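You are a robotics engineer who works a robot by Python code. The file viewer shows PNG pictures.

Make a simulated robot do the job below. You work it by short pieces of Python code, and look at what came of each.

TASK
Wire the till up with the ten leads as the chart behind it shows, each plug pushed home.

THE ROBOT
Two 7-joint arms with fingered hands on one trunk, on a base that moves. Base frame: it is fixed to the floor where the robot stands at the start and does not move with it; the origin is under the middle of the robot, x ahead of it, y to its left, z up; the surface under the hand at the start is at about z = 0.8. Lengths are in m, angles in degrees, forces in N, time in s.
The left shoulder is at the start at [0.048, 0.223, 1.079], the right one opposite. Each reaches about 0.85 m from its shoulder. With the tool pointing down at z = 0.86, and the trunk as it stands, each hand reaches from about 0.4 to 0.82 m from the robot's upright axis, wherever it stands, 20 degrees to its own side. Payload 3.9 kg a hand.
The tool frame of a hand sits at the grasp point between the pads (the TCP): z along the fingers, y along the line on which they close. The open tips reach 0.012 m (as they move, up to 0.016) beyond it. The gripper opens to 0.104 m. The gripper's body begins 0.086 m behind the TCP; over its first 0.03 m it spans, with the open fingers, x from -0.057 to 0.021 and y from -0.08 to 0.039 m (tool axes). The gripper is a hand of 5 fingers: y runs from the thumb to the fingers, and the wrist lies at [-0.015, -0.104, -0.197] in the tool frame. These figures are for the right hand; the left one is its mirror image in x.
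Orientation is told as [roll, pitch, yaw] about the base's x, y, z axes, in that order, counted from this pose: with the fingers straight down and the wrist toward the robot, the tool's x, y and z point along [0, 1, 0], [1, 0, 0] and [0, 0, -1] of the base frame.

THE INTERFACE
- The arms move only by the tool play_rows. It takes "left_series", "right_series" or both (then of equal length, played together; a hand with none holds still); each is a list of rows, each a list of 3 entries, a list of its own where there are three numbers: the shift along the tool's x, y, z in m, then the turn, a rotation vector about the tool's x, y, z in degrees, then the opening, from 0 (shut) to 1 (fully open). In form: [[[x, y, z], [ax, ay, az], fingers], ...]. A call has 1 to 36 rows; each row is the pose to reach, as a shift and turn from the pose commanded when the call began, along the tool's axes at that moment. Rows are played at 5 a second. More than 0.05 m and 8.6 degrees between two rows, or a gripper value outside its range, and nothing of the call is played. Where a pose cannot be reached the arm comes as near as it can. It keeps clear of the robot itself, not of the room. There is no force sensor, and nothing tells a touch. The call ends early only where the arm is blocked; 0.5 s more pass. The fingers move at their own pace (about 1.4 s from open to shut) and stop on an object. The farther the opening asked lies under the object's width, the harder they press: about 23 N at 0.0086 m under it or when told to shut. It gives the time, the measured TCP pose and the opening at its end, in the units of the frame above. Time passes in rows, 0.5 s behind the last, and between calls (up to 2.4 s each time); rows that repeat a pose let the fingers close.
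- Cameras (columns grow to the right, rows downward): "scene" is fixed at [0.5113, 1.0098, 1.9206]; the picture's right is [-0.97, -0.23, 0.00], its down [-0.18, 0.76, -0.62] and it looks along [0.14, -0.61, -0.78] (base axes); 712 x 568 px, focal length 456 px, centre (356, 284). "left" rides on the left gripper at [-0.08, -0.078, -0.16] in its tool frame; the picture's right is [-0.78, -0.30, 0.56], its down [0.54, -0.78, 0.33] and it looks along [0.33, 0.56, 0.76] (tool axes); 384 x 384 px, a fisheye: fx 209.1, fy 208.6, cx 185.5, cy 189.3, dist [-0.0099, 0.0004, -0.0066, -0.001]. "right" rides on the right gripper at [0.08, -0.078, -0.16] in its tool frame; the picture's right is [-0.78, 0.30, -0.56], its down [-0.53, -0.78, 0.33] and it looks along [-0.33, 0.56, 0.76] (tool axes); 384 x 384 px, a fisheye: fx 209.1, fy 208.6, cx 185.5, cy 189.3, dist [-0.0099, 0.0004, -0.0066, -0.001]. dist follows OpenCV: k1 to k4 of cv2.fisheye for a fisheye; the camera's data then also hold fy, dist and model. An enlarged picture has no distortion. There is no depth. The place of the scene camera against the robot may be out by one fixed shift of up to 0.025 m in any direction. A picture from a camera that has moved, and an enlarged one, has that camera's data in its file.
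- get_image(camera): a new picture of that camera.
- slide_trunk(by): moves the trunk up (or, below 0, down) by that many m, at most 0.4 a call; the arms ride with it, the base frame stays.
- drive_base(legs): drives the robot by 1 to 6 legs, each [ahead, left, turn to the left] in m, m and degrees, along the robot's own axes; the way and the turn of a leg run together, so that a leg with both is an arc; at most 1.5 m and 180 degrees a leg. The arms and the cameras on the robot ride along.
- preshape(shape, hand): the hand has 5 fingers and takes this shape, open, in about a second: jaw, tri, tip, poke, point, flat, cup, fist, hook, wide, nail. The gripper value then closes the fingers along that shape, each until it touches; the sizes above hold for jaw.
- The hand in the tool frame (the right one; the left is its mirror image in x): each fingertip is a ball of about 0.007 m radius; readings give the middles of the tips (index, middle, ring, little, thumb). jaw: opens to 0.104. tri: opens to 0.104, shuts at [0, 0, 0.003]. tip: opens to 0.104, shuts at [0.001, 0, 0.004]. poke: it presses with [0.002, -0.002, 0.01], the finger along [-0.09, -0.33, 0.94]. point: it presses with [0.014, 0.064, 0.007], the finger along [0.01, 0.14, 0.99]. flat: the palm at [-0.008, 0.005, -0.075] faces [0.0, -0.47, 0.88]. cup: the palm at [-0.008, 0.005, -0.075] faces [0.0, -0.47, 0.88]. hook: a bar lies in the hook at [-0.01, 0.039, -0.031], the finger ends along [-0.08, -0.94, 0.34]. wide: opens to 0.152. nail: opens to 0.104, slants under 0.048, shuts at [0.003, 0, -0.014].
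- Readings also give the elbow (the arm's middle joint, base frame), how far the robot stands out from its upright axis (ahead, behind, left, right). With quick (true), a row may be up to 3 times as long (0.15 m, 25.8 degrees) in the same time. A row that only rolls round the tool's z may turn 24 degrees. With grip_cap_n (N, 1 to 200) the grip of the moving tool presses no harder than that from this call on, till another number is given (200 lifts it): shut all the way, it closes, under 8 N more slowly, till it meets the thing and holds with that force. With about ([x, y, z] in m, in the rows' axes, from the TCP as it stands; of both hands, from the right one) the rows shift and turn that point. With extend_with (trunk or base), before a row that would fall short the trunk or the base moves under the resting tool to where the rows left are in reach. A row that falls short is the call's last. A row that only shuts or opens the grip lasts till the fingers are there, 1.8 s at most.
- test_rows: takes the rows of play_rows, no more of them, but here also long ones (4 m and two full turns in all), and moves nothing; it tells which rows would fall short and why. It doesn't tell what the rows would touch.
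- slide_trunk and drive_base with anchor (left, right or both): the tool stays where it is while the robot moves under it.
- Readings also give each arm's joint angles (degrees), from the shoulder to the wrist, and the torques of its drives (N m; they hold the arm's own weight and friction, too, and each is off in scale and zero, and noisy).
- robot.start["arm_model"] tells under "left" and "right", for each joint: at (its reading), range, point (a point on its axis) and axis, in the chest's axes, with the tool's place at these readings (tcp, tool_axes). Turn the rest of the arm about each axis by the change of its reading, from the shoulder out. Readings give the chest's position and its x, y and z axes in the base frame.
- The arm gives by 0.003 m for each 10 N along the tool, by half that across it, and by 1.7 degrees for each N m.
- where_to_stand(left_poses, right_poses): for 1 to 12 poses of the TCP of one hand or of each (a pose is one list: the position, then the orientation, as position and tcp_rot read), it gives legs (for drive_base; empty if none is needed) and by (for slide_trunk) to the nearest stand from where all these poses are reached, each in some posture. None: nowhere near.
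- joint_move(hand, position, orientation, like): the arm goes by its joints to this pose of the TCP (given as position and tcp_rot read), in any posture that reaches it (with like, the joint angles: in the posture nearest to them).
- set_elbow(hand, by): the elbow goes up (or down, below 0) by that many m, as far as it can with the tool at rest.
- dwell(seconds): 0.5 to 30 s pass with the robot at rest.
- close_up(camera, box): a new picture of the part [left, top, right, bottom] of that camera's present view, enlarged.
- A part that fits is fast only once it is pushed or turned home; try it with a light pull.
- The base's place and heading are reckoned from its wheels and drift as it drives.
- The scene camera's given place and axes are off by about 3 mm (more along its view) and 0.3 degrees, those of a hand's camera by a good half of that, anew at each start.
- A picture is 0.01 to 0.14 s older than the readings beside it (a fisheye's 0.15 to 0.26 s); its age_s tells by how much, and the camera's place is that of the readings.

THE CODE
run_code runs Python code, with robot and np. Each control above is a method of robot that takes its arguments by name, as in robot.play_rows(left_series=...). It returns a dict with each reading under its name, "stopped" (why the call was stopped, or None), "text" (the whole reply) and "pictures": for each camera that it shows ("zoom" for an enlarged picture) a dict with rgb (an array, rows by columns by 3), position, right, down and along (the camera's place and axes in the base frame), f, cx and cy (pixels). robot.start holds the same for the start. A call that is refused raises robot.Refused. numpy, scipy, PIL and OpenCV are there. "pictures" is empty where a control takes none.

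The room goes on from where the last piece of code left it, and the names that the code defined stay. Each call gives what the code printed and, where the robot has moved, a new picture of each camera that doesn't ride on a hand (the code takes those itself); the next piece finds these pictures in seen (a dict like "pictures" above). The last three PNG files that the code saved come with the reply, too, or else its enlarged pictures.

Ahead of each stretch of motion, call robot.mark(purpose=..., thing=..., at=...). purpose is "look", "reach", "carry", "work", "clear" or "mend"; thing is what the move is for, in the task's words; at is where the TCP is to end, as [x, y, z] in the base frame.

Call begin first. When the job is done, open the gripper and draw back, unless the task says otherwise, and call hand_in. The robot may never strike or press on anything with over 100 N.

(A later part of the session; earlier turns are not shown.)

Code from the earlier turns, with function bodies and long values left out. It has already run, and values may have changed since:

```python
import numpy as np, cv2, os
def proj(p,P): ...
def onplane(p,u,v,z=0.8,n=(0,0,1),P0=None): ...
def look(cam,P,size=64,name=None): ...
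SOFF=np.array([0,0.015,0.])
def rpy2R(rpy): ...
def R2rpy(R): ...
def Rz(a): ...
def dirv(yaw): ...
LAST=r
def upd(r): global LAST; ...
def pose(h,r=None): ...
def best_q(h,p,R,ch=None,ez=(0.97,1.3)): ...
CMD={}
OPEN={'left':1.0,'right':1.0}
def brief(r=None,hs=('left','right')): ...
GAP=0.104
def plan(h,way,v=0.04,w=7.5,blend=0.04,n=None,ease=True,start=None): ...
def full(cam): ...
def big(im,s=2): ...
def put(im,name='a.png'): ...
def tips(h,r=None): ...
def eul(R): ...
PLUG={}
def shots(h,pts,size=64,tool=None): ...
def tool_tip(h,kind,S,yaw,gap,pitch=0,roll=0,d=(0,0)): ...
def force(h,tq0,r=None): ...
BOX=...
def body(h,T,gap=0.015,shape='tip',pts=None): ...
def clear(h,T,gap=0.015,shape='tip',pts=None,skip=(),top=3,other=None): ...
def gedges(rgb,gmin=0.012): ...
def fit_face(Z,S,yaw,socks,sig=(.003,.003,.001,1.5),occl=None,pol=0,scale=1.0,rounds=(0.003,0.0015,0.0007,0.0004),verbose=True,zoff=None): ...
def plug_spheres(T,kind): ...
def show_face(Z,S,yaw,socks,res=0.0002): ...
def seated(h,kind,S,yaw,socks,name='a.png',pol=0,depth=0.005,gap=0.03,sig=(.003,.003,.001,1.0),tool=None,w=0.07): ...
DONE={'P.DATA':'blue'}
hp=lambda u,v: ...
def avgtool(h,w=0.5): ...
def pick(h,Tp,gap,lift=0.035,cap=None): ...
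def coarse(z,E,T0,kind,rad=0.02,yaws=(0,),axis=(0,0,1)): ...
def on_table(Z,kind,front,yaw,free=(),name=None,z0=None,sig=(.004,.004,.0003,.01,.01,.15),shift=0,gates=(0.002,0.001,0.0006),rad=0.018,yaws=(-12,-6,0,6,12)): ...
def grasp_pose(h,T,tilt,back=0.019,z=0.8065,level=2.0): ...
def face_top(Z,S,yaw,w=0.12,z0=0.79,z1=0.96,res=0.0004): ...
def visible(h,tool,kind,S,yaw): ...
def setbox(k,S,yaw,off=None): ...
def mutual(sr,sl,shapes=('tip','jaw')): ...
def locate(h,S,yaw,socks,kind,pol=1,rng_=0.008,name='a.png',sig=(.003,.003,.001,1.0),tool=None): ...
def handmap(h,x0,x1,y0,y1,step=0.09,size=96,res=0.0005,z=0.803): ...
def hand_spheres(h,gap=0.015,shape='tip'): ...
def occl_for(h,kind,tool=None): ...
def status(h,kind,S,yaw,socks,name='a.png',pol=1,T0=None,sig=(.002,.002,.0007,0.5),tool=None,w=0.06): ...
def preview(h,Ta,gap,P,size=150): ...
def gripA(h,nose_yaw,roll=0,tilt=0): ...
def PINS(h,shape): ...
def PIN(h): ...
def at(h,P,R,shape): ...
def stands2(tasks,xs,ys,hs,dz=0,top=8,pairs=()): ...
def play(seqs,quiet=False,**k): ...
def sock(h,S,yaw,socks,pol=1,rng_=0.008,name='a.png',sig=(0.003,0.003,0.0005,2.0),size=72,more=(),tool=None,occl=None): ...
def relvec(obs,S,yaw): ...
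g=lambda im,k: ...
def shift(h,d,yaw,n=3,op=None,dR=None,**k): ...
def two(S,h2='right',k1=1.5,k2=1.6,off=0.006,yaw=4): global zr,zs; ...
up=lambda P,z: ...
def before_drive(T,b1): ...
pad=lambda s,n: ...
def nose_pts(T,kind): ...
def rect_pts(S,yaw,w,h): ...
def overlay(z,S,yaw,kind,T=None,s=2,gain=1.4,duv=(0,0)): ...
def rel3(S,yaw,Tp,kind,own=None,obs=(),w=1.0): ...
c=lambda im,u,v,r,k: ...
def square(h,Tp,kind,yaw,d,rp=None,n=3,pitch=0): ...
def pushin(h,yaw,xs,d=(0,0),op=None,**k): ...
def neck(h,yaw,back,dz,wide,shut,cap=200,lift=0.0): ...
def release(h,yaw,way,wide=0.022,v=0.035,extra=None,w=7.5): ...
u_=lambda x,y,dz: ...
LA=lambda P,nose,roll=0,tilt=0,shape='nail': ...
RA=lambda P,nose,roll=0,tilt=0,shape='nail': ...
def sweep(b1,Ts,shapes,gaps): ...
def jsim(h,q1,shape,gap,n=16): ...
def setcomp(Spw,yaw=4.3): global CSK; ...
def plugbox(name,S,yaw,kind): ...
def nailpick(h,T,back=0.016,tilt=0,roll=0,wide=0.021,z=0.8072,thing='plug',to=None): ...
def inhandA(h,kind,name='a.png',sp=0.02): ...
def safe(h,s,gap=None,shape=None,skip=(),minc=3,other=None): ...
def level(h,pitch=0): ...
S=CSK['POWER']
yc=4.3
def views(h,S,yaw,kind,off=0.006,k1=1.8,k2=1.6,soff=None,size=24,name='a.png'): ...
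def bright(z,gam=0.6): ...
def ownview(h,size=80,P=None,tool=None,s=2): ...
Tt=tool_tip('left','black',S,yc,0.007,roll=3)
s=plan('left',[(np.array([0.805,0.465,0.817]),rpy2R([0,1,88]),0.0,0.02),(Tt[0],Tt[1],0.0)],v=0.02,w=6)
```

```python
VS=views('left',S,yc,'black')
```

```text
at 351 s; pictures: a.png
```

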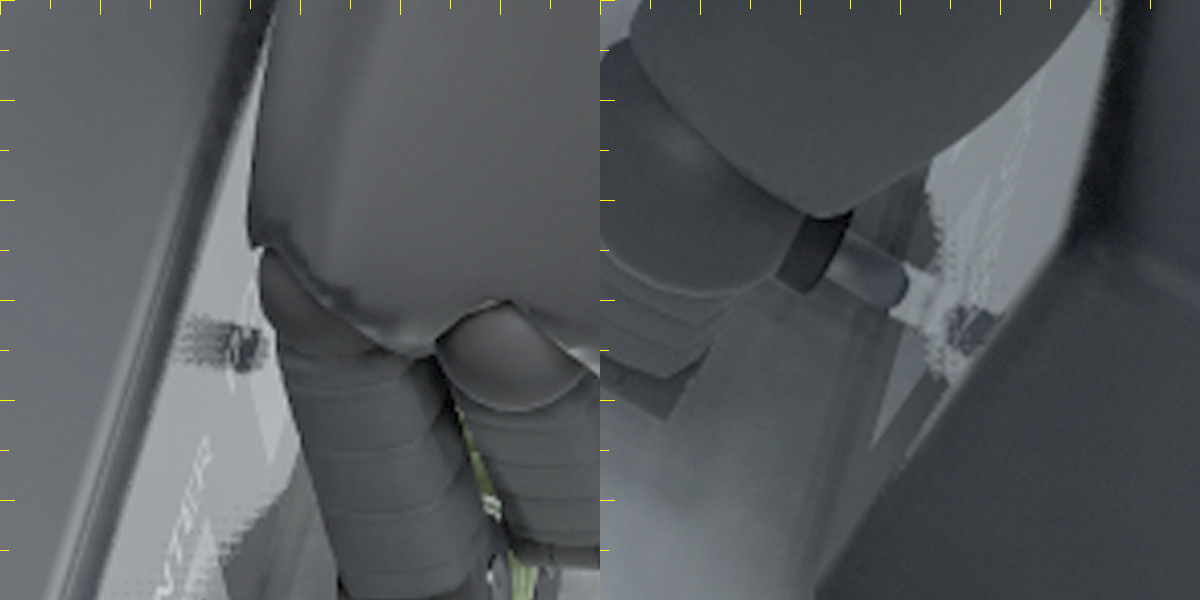

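```python
pushin('left',yc,[0.001,0.003,0.005,0.008,0.011,0.013],d=(0.0001,0.0008))
```

```text
force [10.7  0.3 -1.7] moved mm [9.  0.6 1. ] lag mm [-3.5 -0.5 -0.6] tips [-0.0036, 0.0085, -0.0132] [-0.0001, -0.0112, -0.0164]
at 353 s; pictures: scene
```

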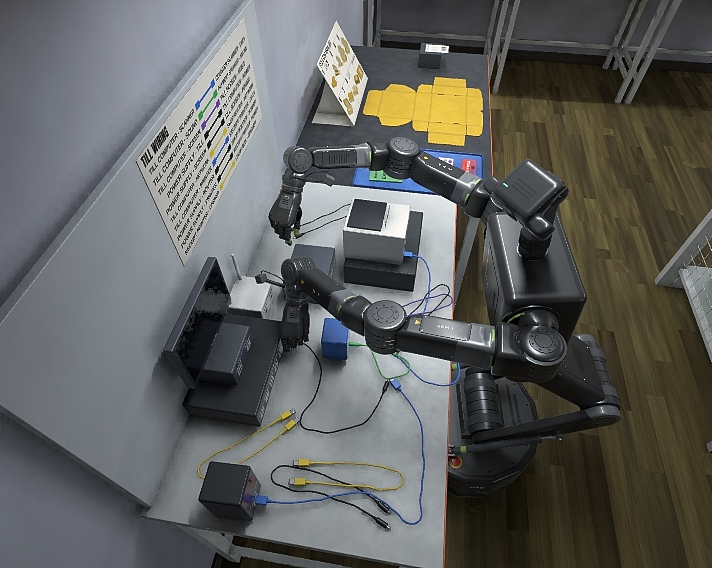

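```python
VS=views('left',S,yc,'black',off=0.02)
zo=ownview('left',size=70); put(big(zo['rgb'],2),'b.png')
```

```text
at 353 s; pictures: a.png, b.png
```

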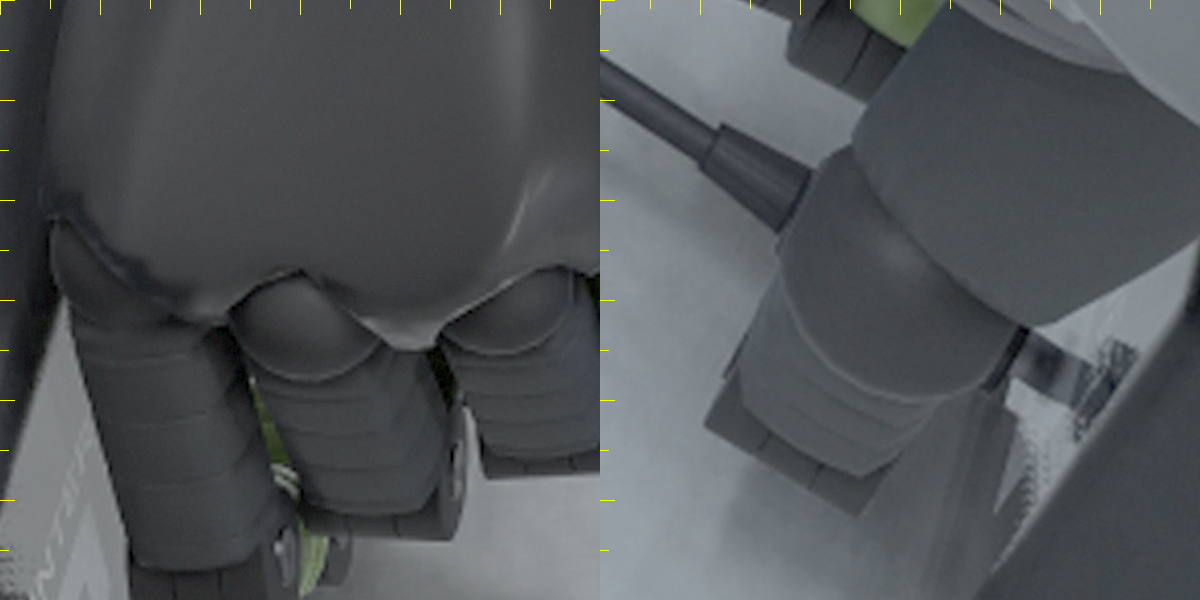

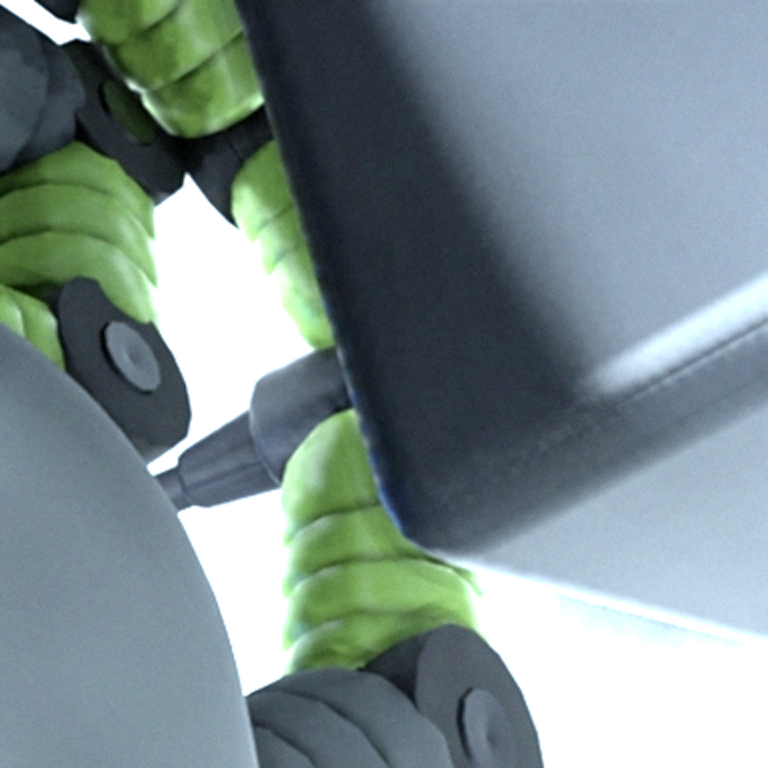

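```python
def pushturn(h,S,yaw,xs,turn,d=(0,0),**k):
    tq0=np.array(LAST[h+'_joint torques']); p0=pose(h)[0].copy(); p,R=CMD[h]; Q=Rz(yaw); s=[]
    for i,x in enumerate(xs):
        D=Rz(turn*(i+1)/len(xs)); s.append((p+(S+D@(p0-S)-p0)+Q@np.array([x,d[0],d[1]]),D@R,OPEN[h]))
    play({h:s},quiet=True,**k)
    print('force',np.round(Q.T@force(h,tq0),1),'moved mm',np.round(Q.T@(pose(h)[0]-p0)*1000,1),'lag mm',np.round(Q.T@(pose(h)[0]-CMD[h][0])*1000,1),'tips',LAST[h+'_fingertips'][0],LAST[h+'_fingertips'][4])
pushturn('left',S,yc,[0.001,0.003,0.005,0.006],5)
```

```text
force [ 8.4 -1.9 -0.4] moved mm [ 6.5 -3.6  0.6] lag mm [-2.7 -2.1 -0. ] tips [-0.0042, 0.009, -0.0144] [-0.0001, -0.0112, -0.0164]
at 354 s; pictures: scene
```

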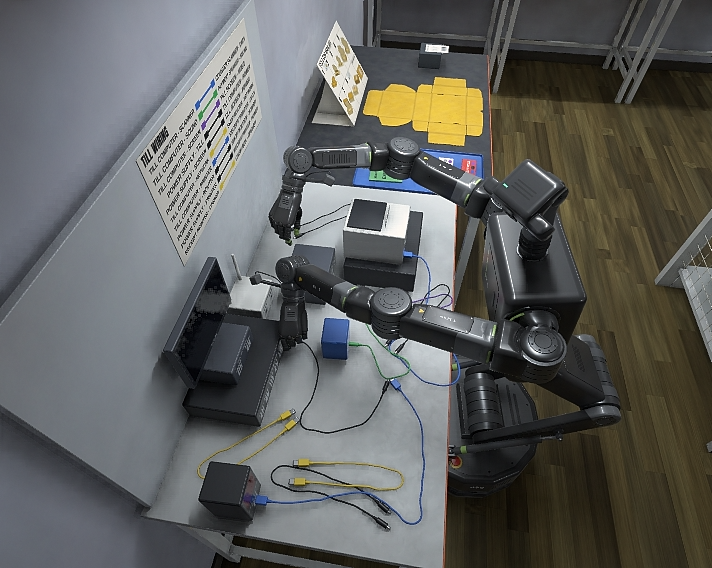

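```python
VS=views('left',S,yc,'black',off=0.02)
zo=ownview('left',size=70); put(big(zo['rgb'],2),'b.png')
```

```text
at 354 s; pictures: a.png, b.png
```

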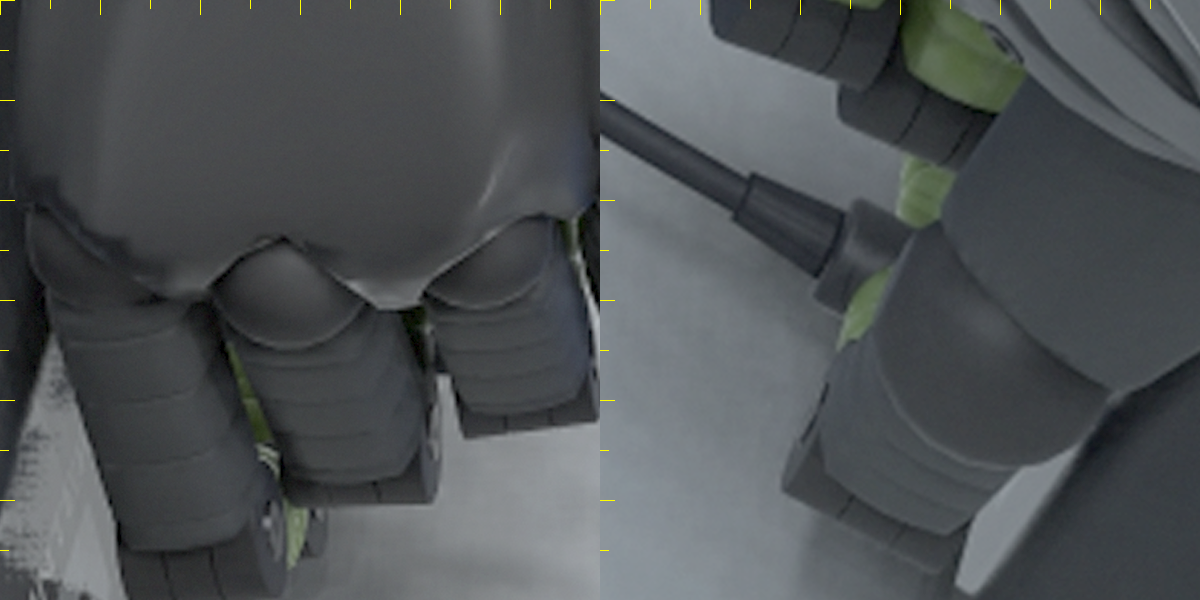

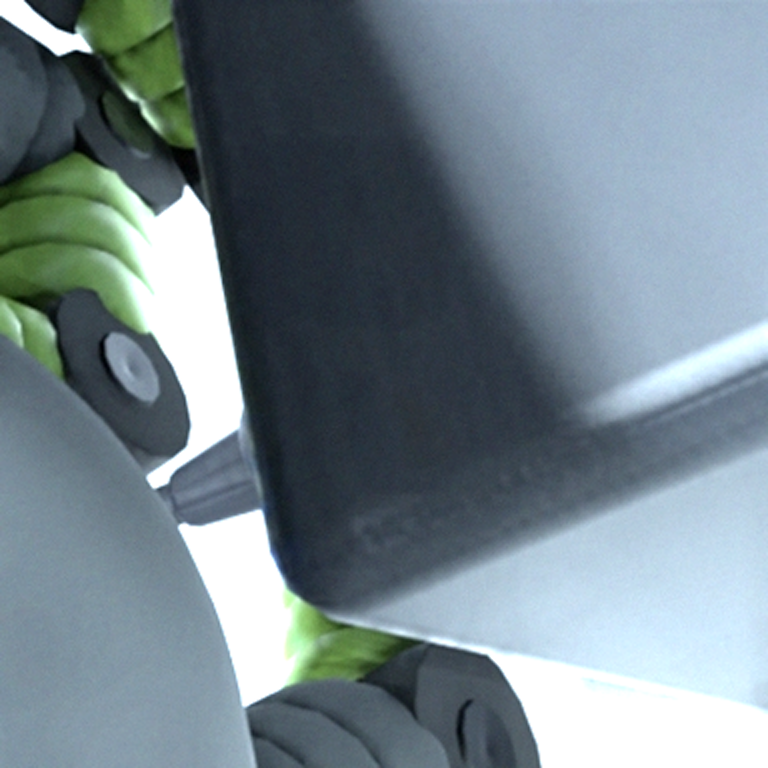

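```python
DONE['PC.POWER']='black'
Tn=LA([0.60,0.50,0.91],-75)
s=release('left',yc,[(np.array([0.79,0.47,0.92]),rpy2R([0,0,85]),0.022/GAP,0.04),(Tn[0],Tn[1],0.022/GAP)],v=0.04)
plugbox('pcpower',S,yc,'black')
robot.mark(purpose='clear',thing='black plug in the computer',at=[float(x) for x in Tn[0]])
if safe('left',s,skip=('pl_pcpower',),minc=0): play({'left':s})
```

```text
left 17 rows; clear (3.8, 'comp', 'index', 0) q [ 110.   60. -100.  140.   57.  -82.   87.] OK
left [0.6    0.5037 0.8959] [0.2, 0.0, 15.2] gap 0.0217 q [ 117   57 -109  140   57  -79   91] elb [0.37 0.76 1.14] err mm [-0.2  0.5  0.6] deg 0.3
at 359 s; pictures: scene
```

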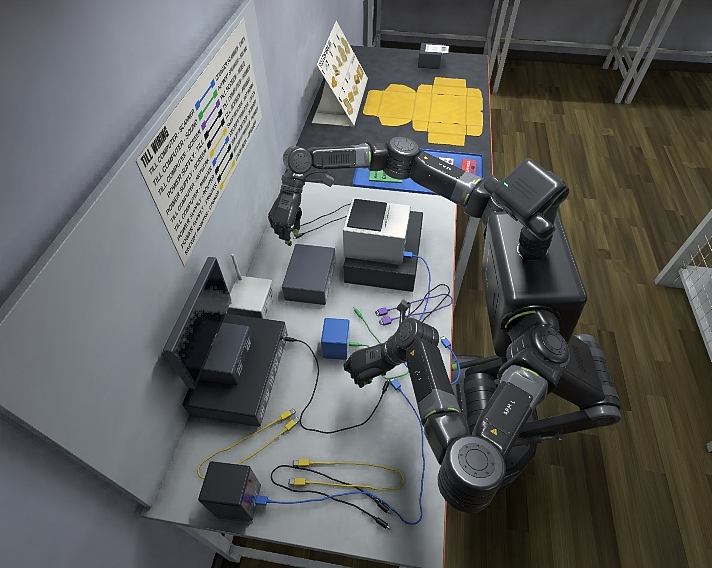

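```python
VS=views('left',S,yc,'black',off=0.015)
zr=shots('right',[np.array([0.87,0.22,0.86])],size=200,tool=pose('right'))[0]
im=g(big(zr['rgb'],2),1.2).copy()
def boxpts(k,z=None):
    (x,y),yw,D_,W_,z0,z1=BOX[k]; o=np.array([x,y,z1 if z is None else z])
    return np.array([o,o+dirv(yw)*D_,o+dirv(yw)*D_+dirv(yw-90)*W_,o+dirv(yw-90)*W_])
for k in ('psu','router','comp','cash'): cv2.polylines(im,[np.round(proj(zr,boxpts(k))*2).astype(np.int32)],True,(255,0,0),1)
put(im,'b.png')
zl=full('left'); put(big(zl['rgb'],2),'c.png')
```

```text
at 359 s; pictures: a.png, b.png, c.png
```

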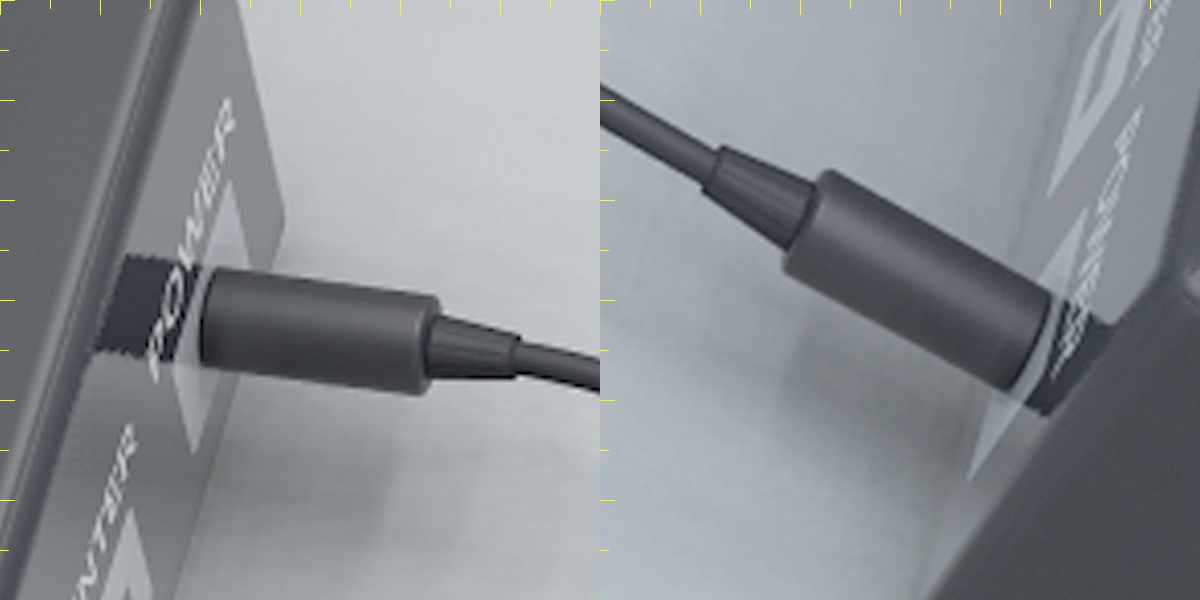

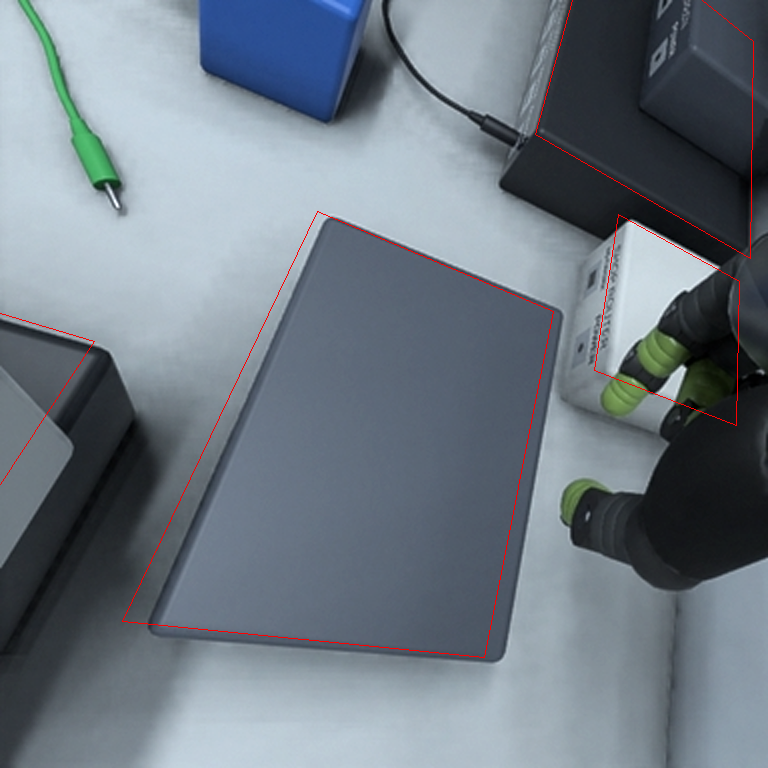

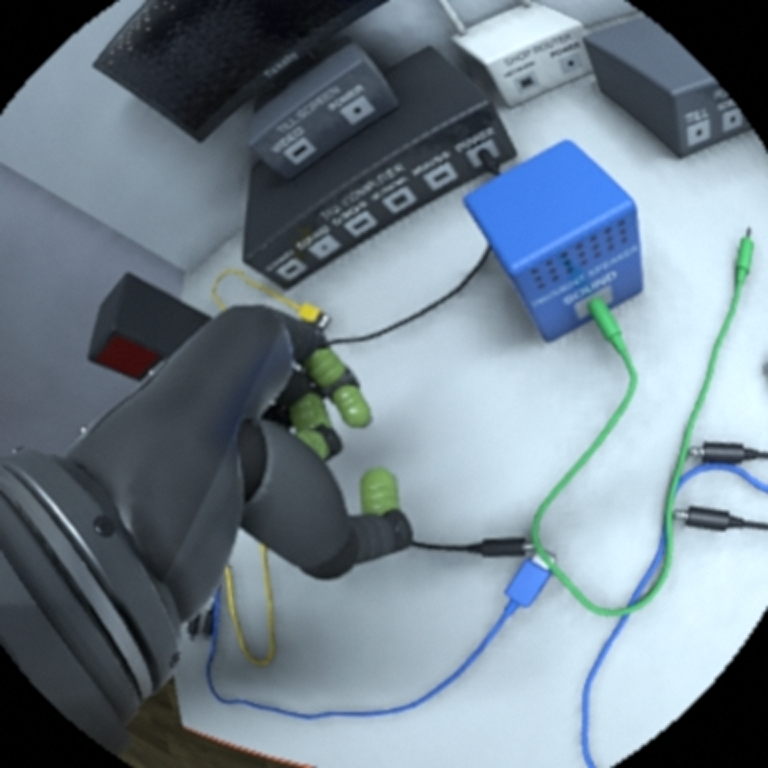

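```python
Cp=np.array([onplane(zr,u/2,v/2,0.869) for u,v in ((327,215),(565,311),(503,663),(146,634))]); print(Cp)
print(np.linalg.norm(Cp[1]-Cp[0]),np.linalg.norm(Cp[2]-Cp[1]),np.degrees(np.arctan2(*(Cp[0]-Cp[3])[[1,0]]))-90)
Sr,yr,Zrt=sock('right',[0.945,0.336,0.8255],4.5,[(0,'yellow'),(0.057,'black')],pol=-1,rng_=0.012,size=48,name='b.png')
Srl,yrl,_=sock('left',[0.942,0.336,0.8255],4.5,[(0,'yellow'),(0.057,'black')],pol=-1,rng_=0.012,size=40,name='c.png',tool=pose('left'))
Cc=Cp.mean(0); ypsu=4.7
Rw=rpy2R([0,0,ypsu])
Pw=Cc+dirv(ypsu+90)*0.018; Pw[2]=0.842
for nm,P_ in (('start',Pw),('end',Pw+np.array([0.02,0.112,0]))):
    b=best_q('right',P_,Rw); print(nm,b[0],np.round(b[1]),clear('right',(P_,Rw),0.15,'wide',pts=b[2],skip=('psu',),top=4))
```

```text
[[0.7823 0.2579 0.869 ]
 [0.9125 0.2716 0.869 ]
 [0.9292 0.0909 0.869 ]
 [0.8002 0.0787 0.869 ]]
0.13093468269638603 0.1814445616003418 5.712701941680578
face [0.9414 0.3336 0.8248] yaw 4.8 moved mm [ 0.5  1.  -0.7] n 647 rms 0.11
face [0.9458 0.3309 0.8236] yaw 4.4 moved mm [ 3.2 -0.5 -1.9] n 828 rms 0.13
start 40 [ 91.  39. -88.  97.  50. -74.  71.] [(-29.4, 'printer', 'arm'), (-14.8, 'paper', 'arm'), (28.7, 'cash', 'thumb'), (31.0, 'table', 'index')]
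end 40 [ 92.  19. -90.  79.  50. -75.  72.] [(-31.5, 'paper', 'arm'), (-27.8, 'router', 'ring'), (-26.0, 'printer', 'arm'), (31.0, 'table', 'index')]
at 359 s; pictures: b.png, c.png
```

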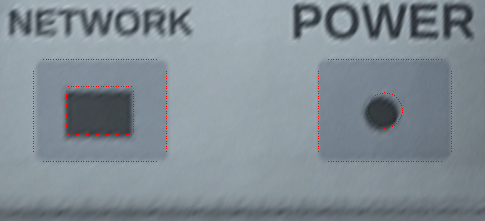

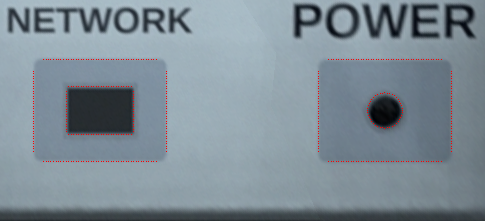

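```python
BOX['psu']=((0.7825,0.258),5.5,0.130,0.180,0.8,0.870)
BOX['router']=(tuple((np.array([0.9425,0.333,0])+dirv(94.6)*0.031)[:2]),4.6,0.115,0.12,0.8,0.867)
Rd=rpy2R([0,0,95.5]); Pd=np.array([Cc[0],Cc[1],0.0])
ft=np.array([[0,0.0582,0.0012],[0,-0.0586,0.001]])
zt=0.870+0.007+0.002
s1=plan('right',[(Pd+np.array([0,0,zt+0.03]),Rd,0.9,0.015),(Pd+np.array([0,0,zt+0.002]),Rd,0.9)],v=0.025,n=7)
print(safe('right',s1,shape='tip',skip=('psu',)))
dD=np.array([0.0245,0.055,0])
s2=plan('right',[(Pd+dD+np.array([0,0,zt-0.012]),rpy2R([0,0,94.6]),0.9)],start=(Pd+np.array([0,0,zt-0.012]),Rd,0.9),v=0.012)
print(safe('right',s1+s2,shape='tip',skip=('psu',)))
print(clear('right',s2[-1][:2],0.094,'tip',top=4))
```

```text
right 8 rows; clear (2.3, 'printer', 'arm', 7) q [ 95.  38. -86.  66. 119. -72. -61.] NOT OK every row is in reach
right fingertips at the last pose, as now bent (base frame): [[0.852, 0.195, 0.878], [0.865, 0.172, 0.929], [0.881, 0.171, 0.937], [0.892, 0.171, 0.943], [0.857, 0.155, 0.879]]
False
right 16 rows; clear (-9.7, 'printer', 'arm', 15) q [ 94.  27. -86.  53. 119. -71. -62.] NOT OK every row is in reach
right fingertips at the last pose, as now bent (base frame): [[0.877, 0.25, 0.865], [0.889, 0.227, 0.915], [0.905, 0.225, 0.923], [0.916, 0.225, 0.929], [0.882, 0.21, 0.865]]
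False
[(-13.0, 'psu', 'thumb'), (34.0, 'printer', 'cam'), (44.9, 'router', 'little'), (56.0, 'table', 'index')]
at 359 s; pictures: scene
```

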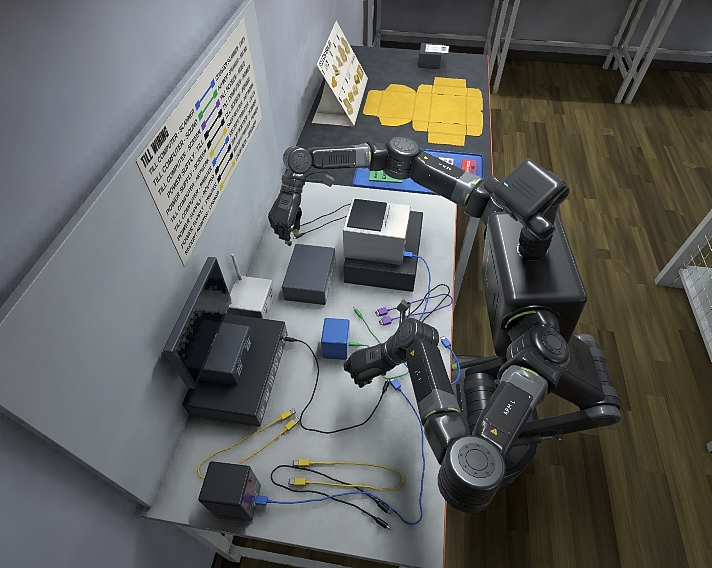

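```python
robot.mark(purpose='reach',thing='power supply',at=[float(Pd[0]),float(Pd[1]),zt])
upd(robot.set_elbow(hand='right',by=0.08)); brief()
s1=plan('right',[(Pd+np.array([0,0,zt+0.03]),Rd,0.9,0.015),(Pd+np.array([0,0,zt+0.002]),Rd,0.9)],v=0.025,n=7)
print(safe('right',s1+s2,shape='tip',skip=('psu',)))
```

```text
left [0.601  0.5033 0.8943] [0.3, 0.0, 15.2] gap 0.0217 q [ 117   57 -109  140   58  -79   91] elb [0.36 0.76 1.14] err mm [ 0.8  0.1 -1. ] deg 0.4
right [0.9018 0.1623 0.9704] [0.1, 0.0, 81.3] gap 0.0252 q [ 122   31 -127   56  153  -64  -63] elb [ 0.62 -0.07  1.19] err mm [0.6 1.4 1.8] deg 0.2
right 16 rows; clear (13.4, 'printer', 'cam', 8) q [ 110.   23. -123.   53.  153.  -60.  -74.] OK
True
at 360 s; pictures: scene
```

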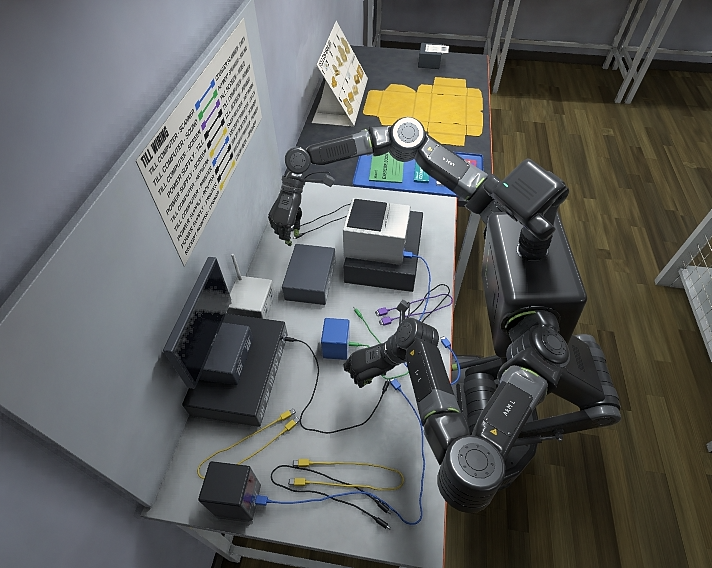

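```python
o_=0.75
s1=plan('right',[(Pd+np.array([0,0,zt+0.03]),Rd,o_,0.015),(Pd+np.array([0,0,zt+0.002]),Rd,o_)],v=0.025,n=7)
play({'right':s1}); tq0=np.array(LAST['right_joint torques'])
robot.mark(purpose='carry',thing='power supply, against the router',at=[float(x) for x in Pd+dD+np.array([0,0,zt])])
play({'right':[(Pd+np.array([0,0,zt-0.006]),Rd,o_),(Pd+np.array([0,0,zt-0.014]),Rd,o_)]})
print(force('right',tq0),tips('right')[[0,4]],LAST['right_fingertips'])
```

```text
right [0.8565 0.1748 0.883 ] [0.1, -0.1, 95.6] gap 0.079 q [ 109   37 -111   66  139  -63  -69] elb [ 0.63 -0.09  1.12] err mm [0.5 0.  2. ] deg 0.2
right [0.8546 0.1779 0.881 ] [-0.5, -0.7, 95.4] gap 0.0765 q [ 108   37 -110   65  139  -63  -69] elb [ 0.63 -0.1   1.12] err mm [-1.4  3.1 16. ] deg 0.9
[  1.3   2.5 -23.3] [[0.8508 0.2214 0.878 ]
 [0.8594 0.1292 0.8785]] [[-0.0003, 0.0436, 0.0035], [-0.0091, -0.0038, -0.047], [-0.0251, -0.0074, -0.0545], [-0.0361, -0.0079, -0.0606], [-0.0002, -0.049, 0.0019]]
at 363 s; pictures: scene
```

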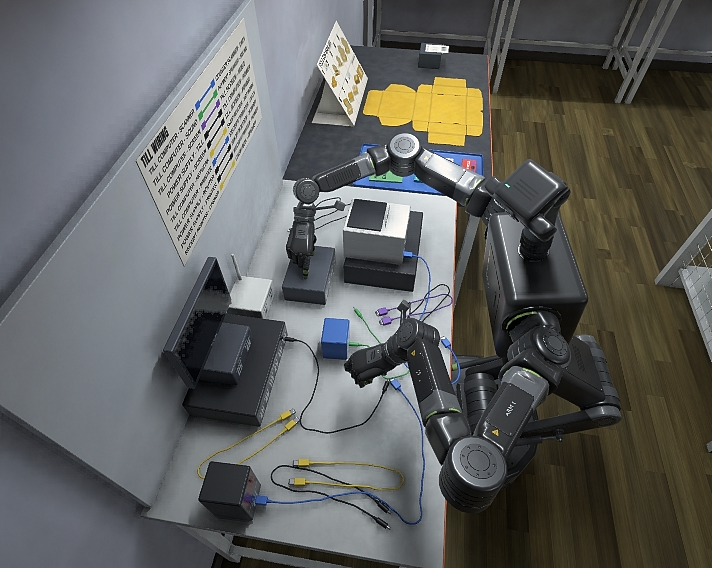

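```python
p,R=CMD['right']
s=plan('right',[(p+dD*0.5,R,o_)],n=4)
if safe('right',s,shape='tip',skip=('psu',),minc=-6): play({'right':s})
print(force('right',tq0))
```

```text
right 4 rows; clear (12.8, 'printer', 'cam', 0) q [ 105.   30. -110.   58.  139.  -63.  -70.] OK
right [0.8653 0.2021 0.8797] [-0.1, 0.3, 95.2] gap 0.0814 q [ 106   31 -109   60  138  -64  -68] elb [ 0.64 -0.07  1.12] err mm [-3.  -0.2 14.7] deg 0.4
[  6.    7.2 -20.8]
at 364 s; pictures: scene
```

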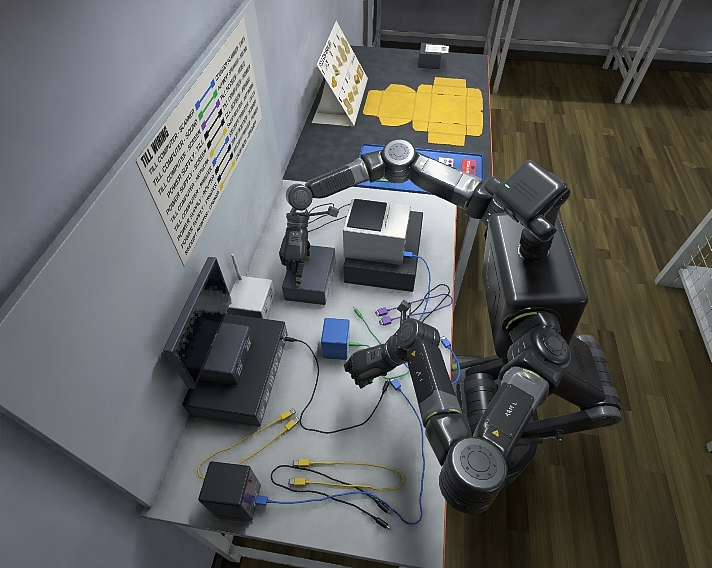

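```python
PS=[(0,'black'),(0.044,'black')]
Sps,yps,Zps=sock('left',[0.79,0.25,0.8255],5,PS,rng_=0.025,size=40,tool=pose('left'))
zs=look('scene',np.array([0.87,0.22,0.85])-SOFF,90); put(g(zs['rgb'],1.3),'b.png')
```

```text
face [0.7829 0.232  0.8258] yaw 5.1 moved mm [-0.3  0.3  0.3] n 671 rms 0.16
at 364 s; pictures: a.png, b.png
```

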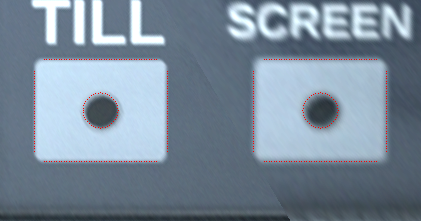

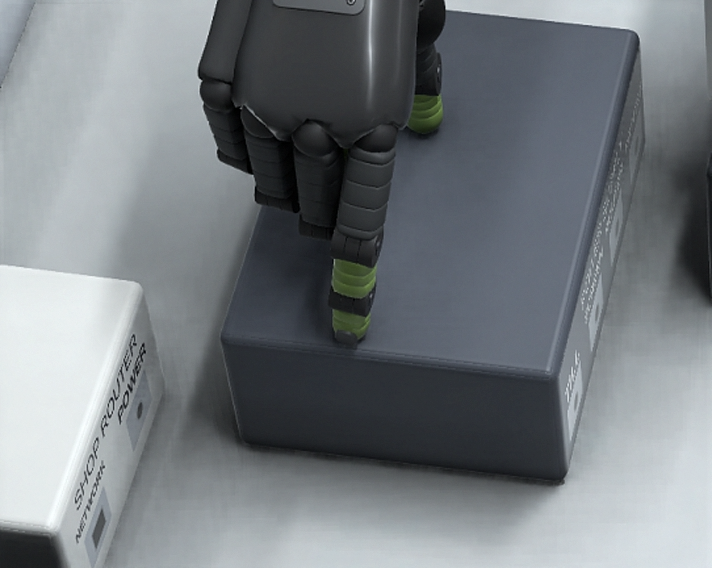

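```python
Sh,Nh=body('right',(np.zeros(3),np.eye(3)),0.0,'tip')
for s_,n_ in zip(Sh,Nh):
    if n_ in('index','middle','ring','little') and s_[1]+s_[3]>0.028: print(n_,np.round(s_*1000).astype(int),end='; ')
print()
Rk=rpy2R([0,0,100]); p,R=CMD['right']; pa=pose('right')[0]
Pk=np.array([0.866,0.034,0.820])
print(clear('right',(Pk,Rk),0.0,'tip',top=4))
s1=plan('right',[(pa+np.array([0,0,0.025]),R,0.6,0.01),(np.array([0.866,0.05,0.91]),Rk,0.0,0.03),(Pk+np.array([0,-0.006,0.04]),Rk,0.0,0.015),(Pk,Rk,0.0)],start=(pa,R,o_),v=0.028)
s2=plan('right',[(Pk+dirv(93)*0.072,Rk,0.0)],start=s1[-1],v=0.014)
safe('right',s1,shape='tip',skip=()); safe('right',s1+s2,shape='tip',skip=('psu',))
```

```text
index [  4  21 -12   8]; index [  4  21 -12   8]; index [  5  25 -20   9]; index [  7  29 -27   9]; index [  8  33 -35   9]; index [  8  33 -35   9]; index [ 10  31 -49  10]; index [ 11  29 -62  10]; index [ 13  27 -76  11]; middle [ -8  27 -78  11]; middle [ -8  28 -63  10]; middle [ -9  29 -49  10]; middle [ -9  30 -34   9]; middle [ -9  30 -34   9]; middle [ -9  22 -32   9]; ring [-27  25 -81  11]; ring [-27  26 -67  10]; ring [-27  26 -54  10]; ring [-27  27 -40   9]; ring [-27  27 -40   9]; little [-45  20 -87  10]; little [-45  20 -74  10]; little [-46  21 -62   9]; little [-46  21 -49   9]; little [-46  21 -49   9]; 
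[(9.0, 'table', 'index'), (9.7, 'psu', 'index'), (44.3, 'printer', 'cam'), (87.6, 'cash', 'index')]
right 12 rows; clear (8.8, 'psu', 'index', 0) q [  99.   45. -109.   53.  140.  -75.  -91.] OK
right 20 rows; clear (-0.7, 'printer', 'arm', 19) q [ 100.   40. -109.   58.  139.  -68.  -84.] NOT OK every row is in reach
right fingertips at the last pose, as now bent (base frame): [[0.853, 0.159, 0.818], [0.871, 0.104, 0.868], [0.887, 0.104, 0.876], [0.898, 0.105, 0.882], [0.866, 0.055, 0.819]]
at 364 s; pictures: scene
```

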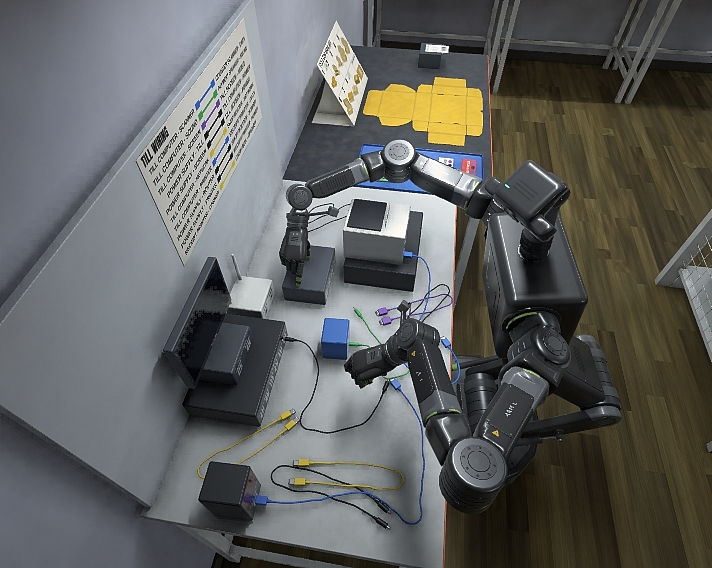

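```python
Rk=rpy2R([0,0,104]); Pk=np.array([0.878,0.036,0.826])
s1=plan('right',[(pa+np.array([0,0,0.025]),R,0.6,0.01),(np.array([0.876,0.05,0.915]),Rk,0.0,0.03),(Pk+np.array([0,-0.006,0.04]),Rk,0.0,0.015),(Pk,Rk,0.0)],start=(pa,R,o_),v=0.028)
s2=plan('right',[(Pk+dirv(93)*0.040,Rk,0.0)],start=s1[-1],v=0.014)
s3=plan('right',[(Pk+dirv(93)*0.075,Rk,0.0)],start=s2[-1],v=0.014)
ok=safe('right',s1,shape='tip') and safe('right',s1+s2+s3,shape='tip',skip=('psu',),minc=0)
if ok:
    robot.mark(purpose='reach',thing='power supply',at=[float(x) for x in Pk])
    play({'right':s1}); tq0=np.array(LAST['right_joint torques'])
    robot.mark(purpose='carry',thing='power supply, in front of the router',at=[float(x) for x in s3[-1][0]])
    play({'right':s2}); print(force('right',tq0))
```

```text
right 12 rows; clear (8.8, 'psu', 'index', 0) q [  98.   40. -108.   45.  140.  -81.  -97.] OK
right 22 rows; clear (-7.6, 'printer', 'arm', 21) q [  99.   36. -108.   50.  140.  -74.  -89.] NOT OK every row is in reach
right fingertips at the last pose, as now bent (base frame): [[0.861, 0.163, 0.824], [0.883, 0.11, 0.874], [0.899, 0.111, 0.882], [0.91, 0.112, 0.888], [0.882, 0.06, 0.825]]
at 364 s; pictures: scene
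```

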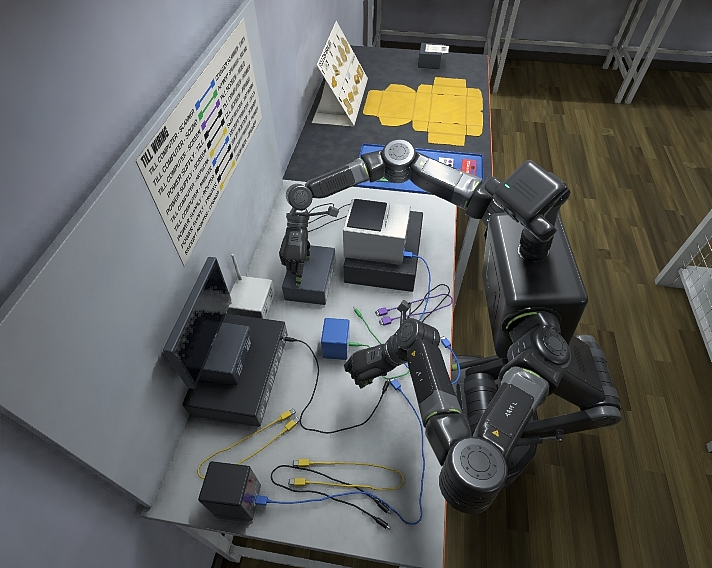

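```python
Sps,yps,Zps=sock('left',[0.782,0.26,0.8255],5,PS,rng_=0.018,size=40,tool=pose('left'))
zs=look('scene',np.array([0.87,0.22,0.85])-SOFF,110); put(g(zs['rgb'],1.3),'b.png')
```

```text
face [0.782  0.243  0.8258] yaw 5.1 moved mm [-0.3 -0.   0.3] n 190 rms 0.14
at 364 s; pictures: a.png, b.png
```

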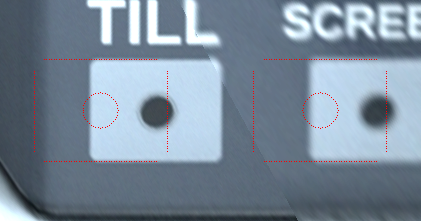

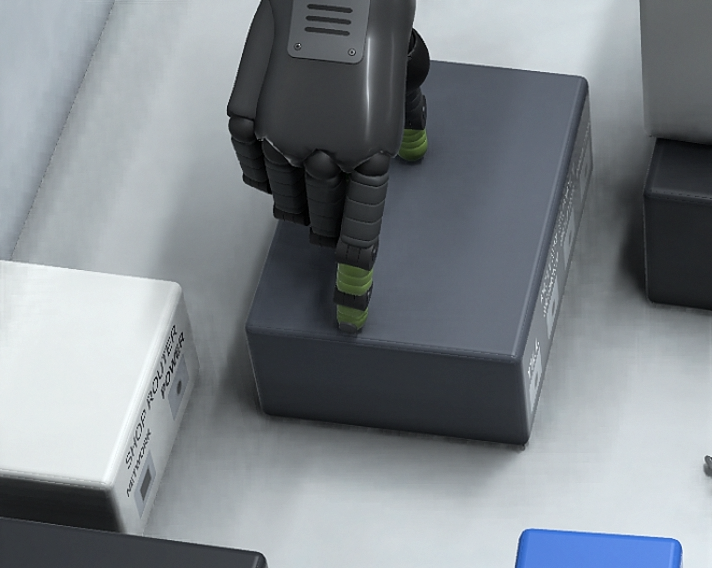

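```python
import inspect
brief()
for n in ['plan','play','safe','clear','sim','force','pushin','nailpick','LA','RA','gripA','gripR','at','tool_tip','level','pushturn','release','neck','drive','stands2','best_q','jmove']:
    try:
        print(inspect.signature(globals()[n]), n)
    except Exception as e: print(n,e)
print({k:v for k,v in BOX.items()})
```

```text
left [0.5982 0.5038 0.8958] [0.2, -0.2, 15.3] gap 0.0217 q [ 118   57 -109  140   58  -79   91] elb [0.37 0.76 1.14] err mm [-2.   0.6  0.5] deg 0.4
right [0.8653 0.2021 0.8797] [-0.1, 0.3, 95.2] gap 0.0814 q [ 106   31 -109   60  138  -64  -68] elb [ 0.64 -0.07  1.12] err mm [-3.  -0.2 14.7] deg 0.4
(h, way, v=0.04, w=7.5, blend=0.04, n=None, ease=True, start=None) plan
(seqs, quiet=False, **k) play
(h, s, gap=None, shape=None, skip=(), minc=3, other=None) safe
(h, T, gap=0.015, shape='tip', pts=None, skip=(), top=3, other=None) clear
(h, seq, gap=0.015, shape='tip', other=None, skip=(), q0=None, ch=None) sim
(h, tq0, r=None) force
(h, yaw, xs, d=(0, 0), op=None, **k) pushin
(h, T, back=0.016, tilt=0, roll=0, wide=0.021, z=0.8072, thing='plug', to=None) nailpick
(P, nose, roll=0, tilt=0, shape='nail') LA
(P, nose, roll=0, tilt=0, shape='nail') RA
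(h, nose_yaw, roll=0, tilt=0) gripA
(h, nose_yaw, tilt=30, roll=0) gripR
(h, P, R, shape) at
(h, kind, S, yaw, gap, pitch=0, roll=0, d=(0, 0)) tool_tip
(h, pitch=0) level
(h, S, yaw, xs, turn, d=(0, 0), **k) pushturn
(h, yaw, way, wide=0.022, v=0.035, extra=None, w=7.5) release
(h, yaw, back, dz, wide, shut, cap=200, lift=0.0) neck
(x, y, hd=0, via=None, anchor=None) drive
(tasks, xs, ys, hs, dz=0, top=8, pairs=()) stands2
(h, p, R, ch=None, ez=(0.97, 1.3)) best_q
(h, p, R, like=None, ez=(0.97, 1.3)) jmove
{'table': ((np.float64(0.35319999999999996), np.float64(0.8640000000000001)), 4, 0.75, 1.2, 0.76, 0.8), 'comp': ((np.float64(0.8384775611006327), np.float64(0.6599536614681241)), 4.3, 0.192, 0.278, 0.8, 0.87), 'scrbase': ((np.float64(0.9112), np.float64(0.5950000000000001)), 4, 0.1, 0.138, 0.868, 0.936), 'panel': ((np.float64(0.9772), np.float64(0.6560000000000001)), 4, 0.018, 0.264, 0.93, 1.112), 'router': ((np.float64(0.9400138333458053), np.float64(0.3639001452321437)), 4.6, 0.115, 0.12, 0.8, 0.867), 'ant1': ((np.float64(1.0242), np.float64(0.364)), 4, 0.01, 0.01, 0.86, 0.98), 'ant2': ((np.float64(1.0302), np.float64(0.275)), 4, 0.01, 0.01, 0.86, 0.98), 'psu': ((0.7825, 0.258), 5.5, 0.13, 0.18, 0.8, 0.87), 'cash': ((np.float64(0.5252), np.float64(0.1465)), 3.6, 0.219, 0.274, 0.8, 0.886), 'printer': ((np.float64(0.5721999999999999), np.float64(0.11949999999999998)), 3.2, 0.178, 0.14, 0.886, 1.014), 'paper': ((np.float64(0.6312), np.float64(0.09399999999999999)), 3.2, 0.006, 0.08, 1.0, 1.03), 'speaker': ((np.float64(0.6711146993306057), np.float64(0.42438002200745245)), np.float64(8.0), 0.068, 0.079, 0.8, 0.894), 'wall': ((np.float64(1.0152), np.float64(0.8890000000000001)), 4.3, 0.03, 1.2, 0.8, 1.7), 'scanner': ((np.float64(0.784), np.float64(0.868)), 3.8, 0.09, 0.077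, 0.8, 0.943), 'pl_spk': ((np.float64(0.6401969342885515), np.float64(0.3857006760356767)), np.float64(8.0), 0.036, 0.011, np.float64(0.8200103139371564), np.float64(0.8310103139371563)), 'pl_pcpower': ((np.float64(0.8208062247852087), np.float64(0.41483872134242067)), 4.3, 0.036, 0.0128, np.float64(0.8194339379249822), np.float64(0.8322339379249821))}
at 364 s; pictures: none, as the robot has not moved
```

```python
r=robot.get_image(camera='scene')
from PIL import Image
Image.fromarray(r['pictures']['scene']['rgb']).resize((1424,1136),Image.LANCZOS).save('now.png')
```

```text
at 364 s; pictures: now.png
```

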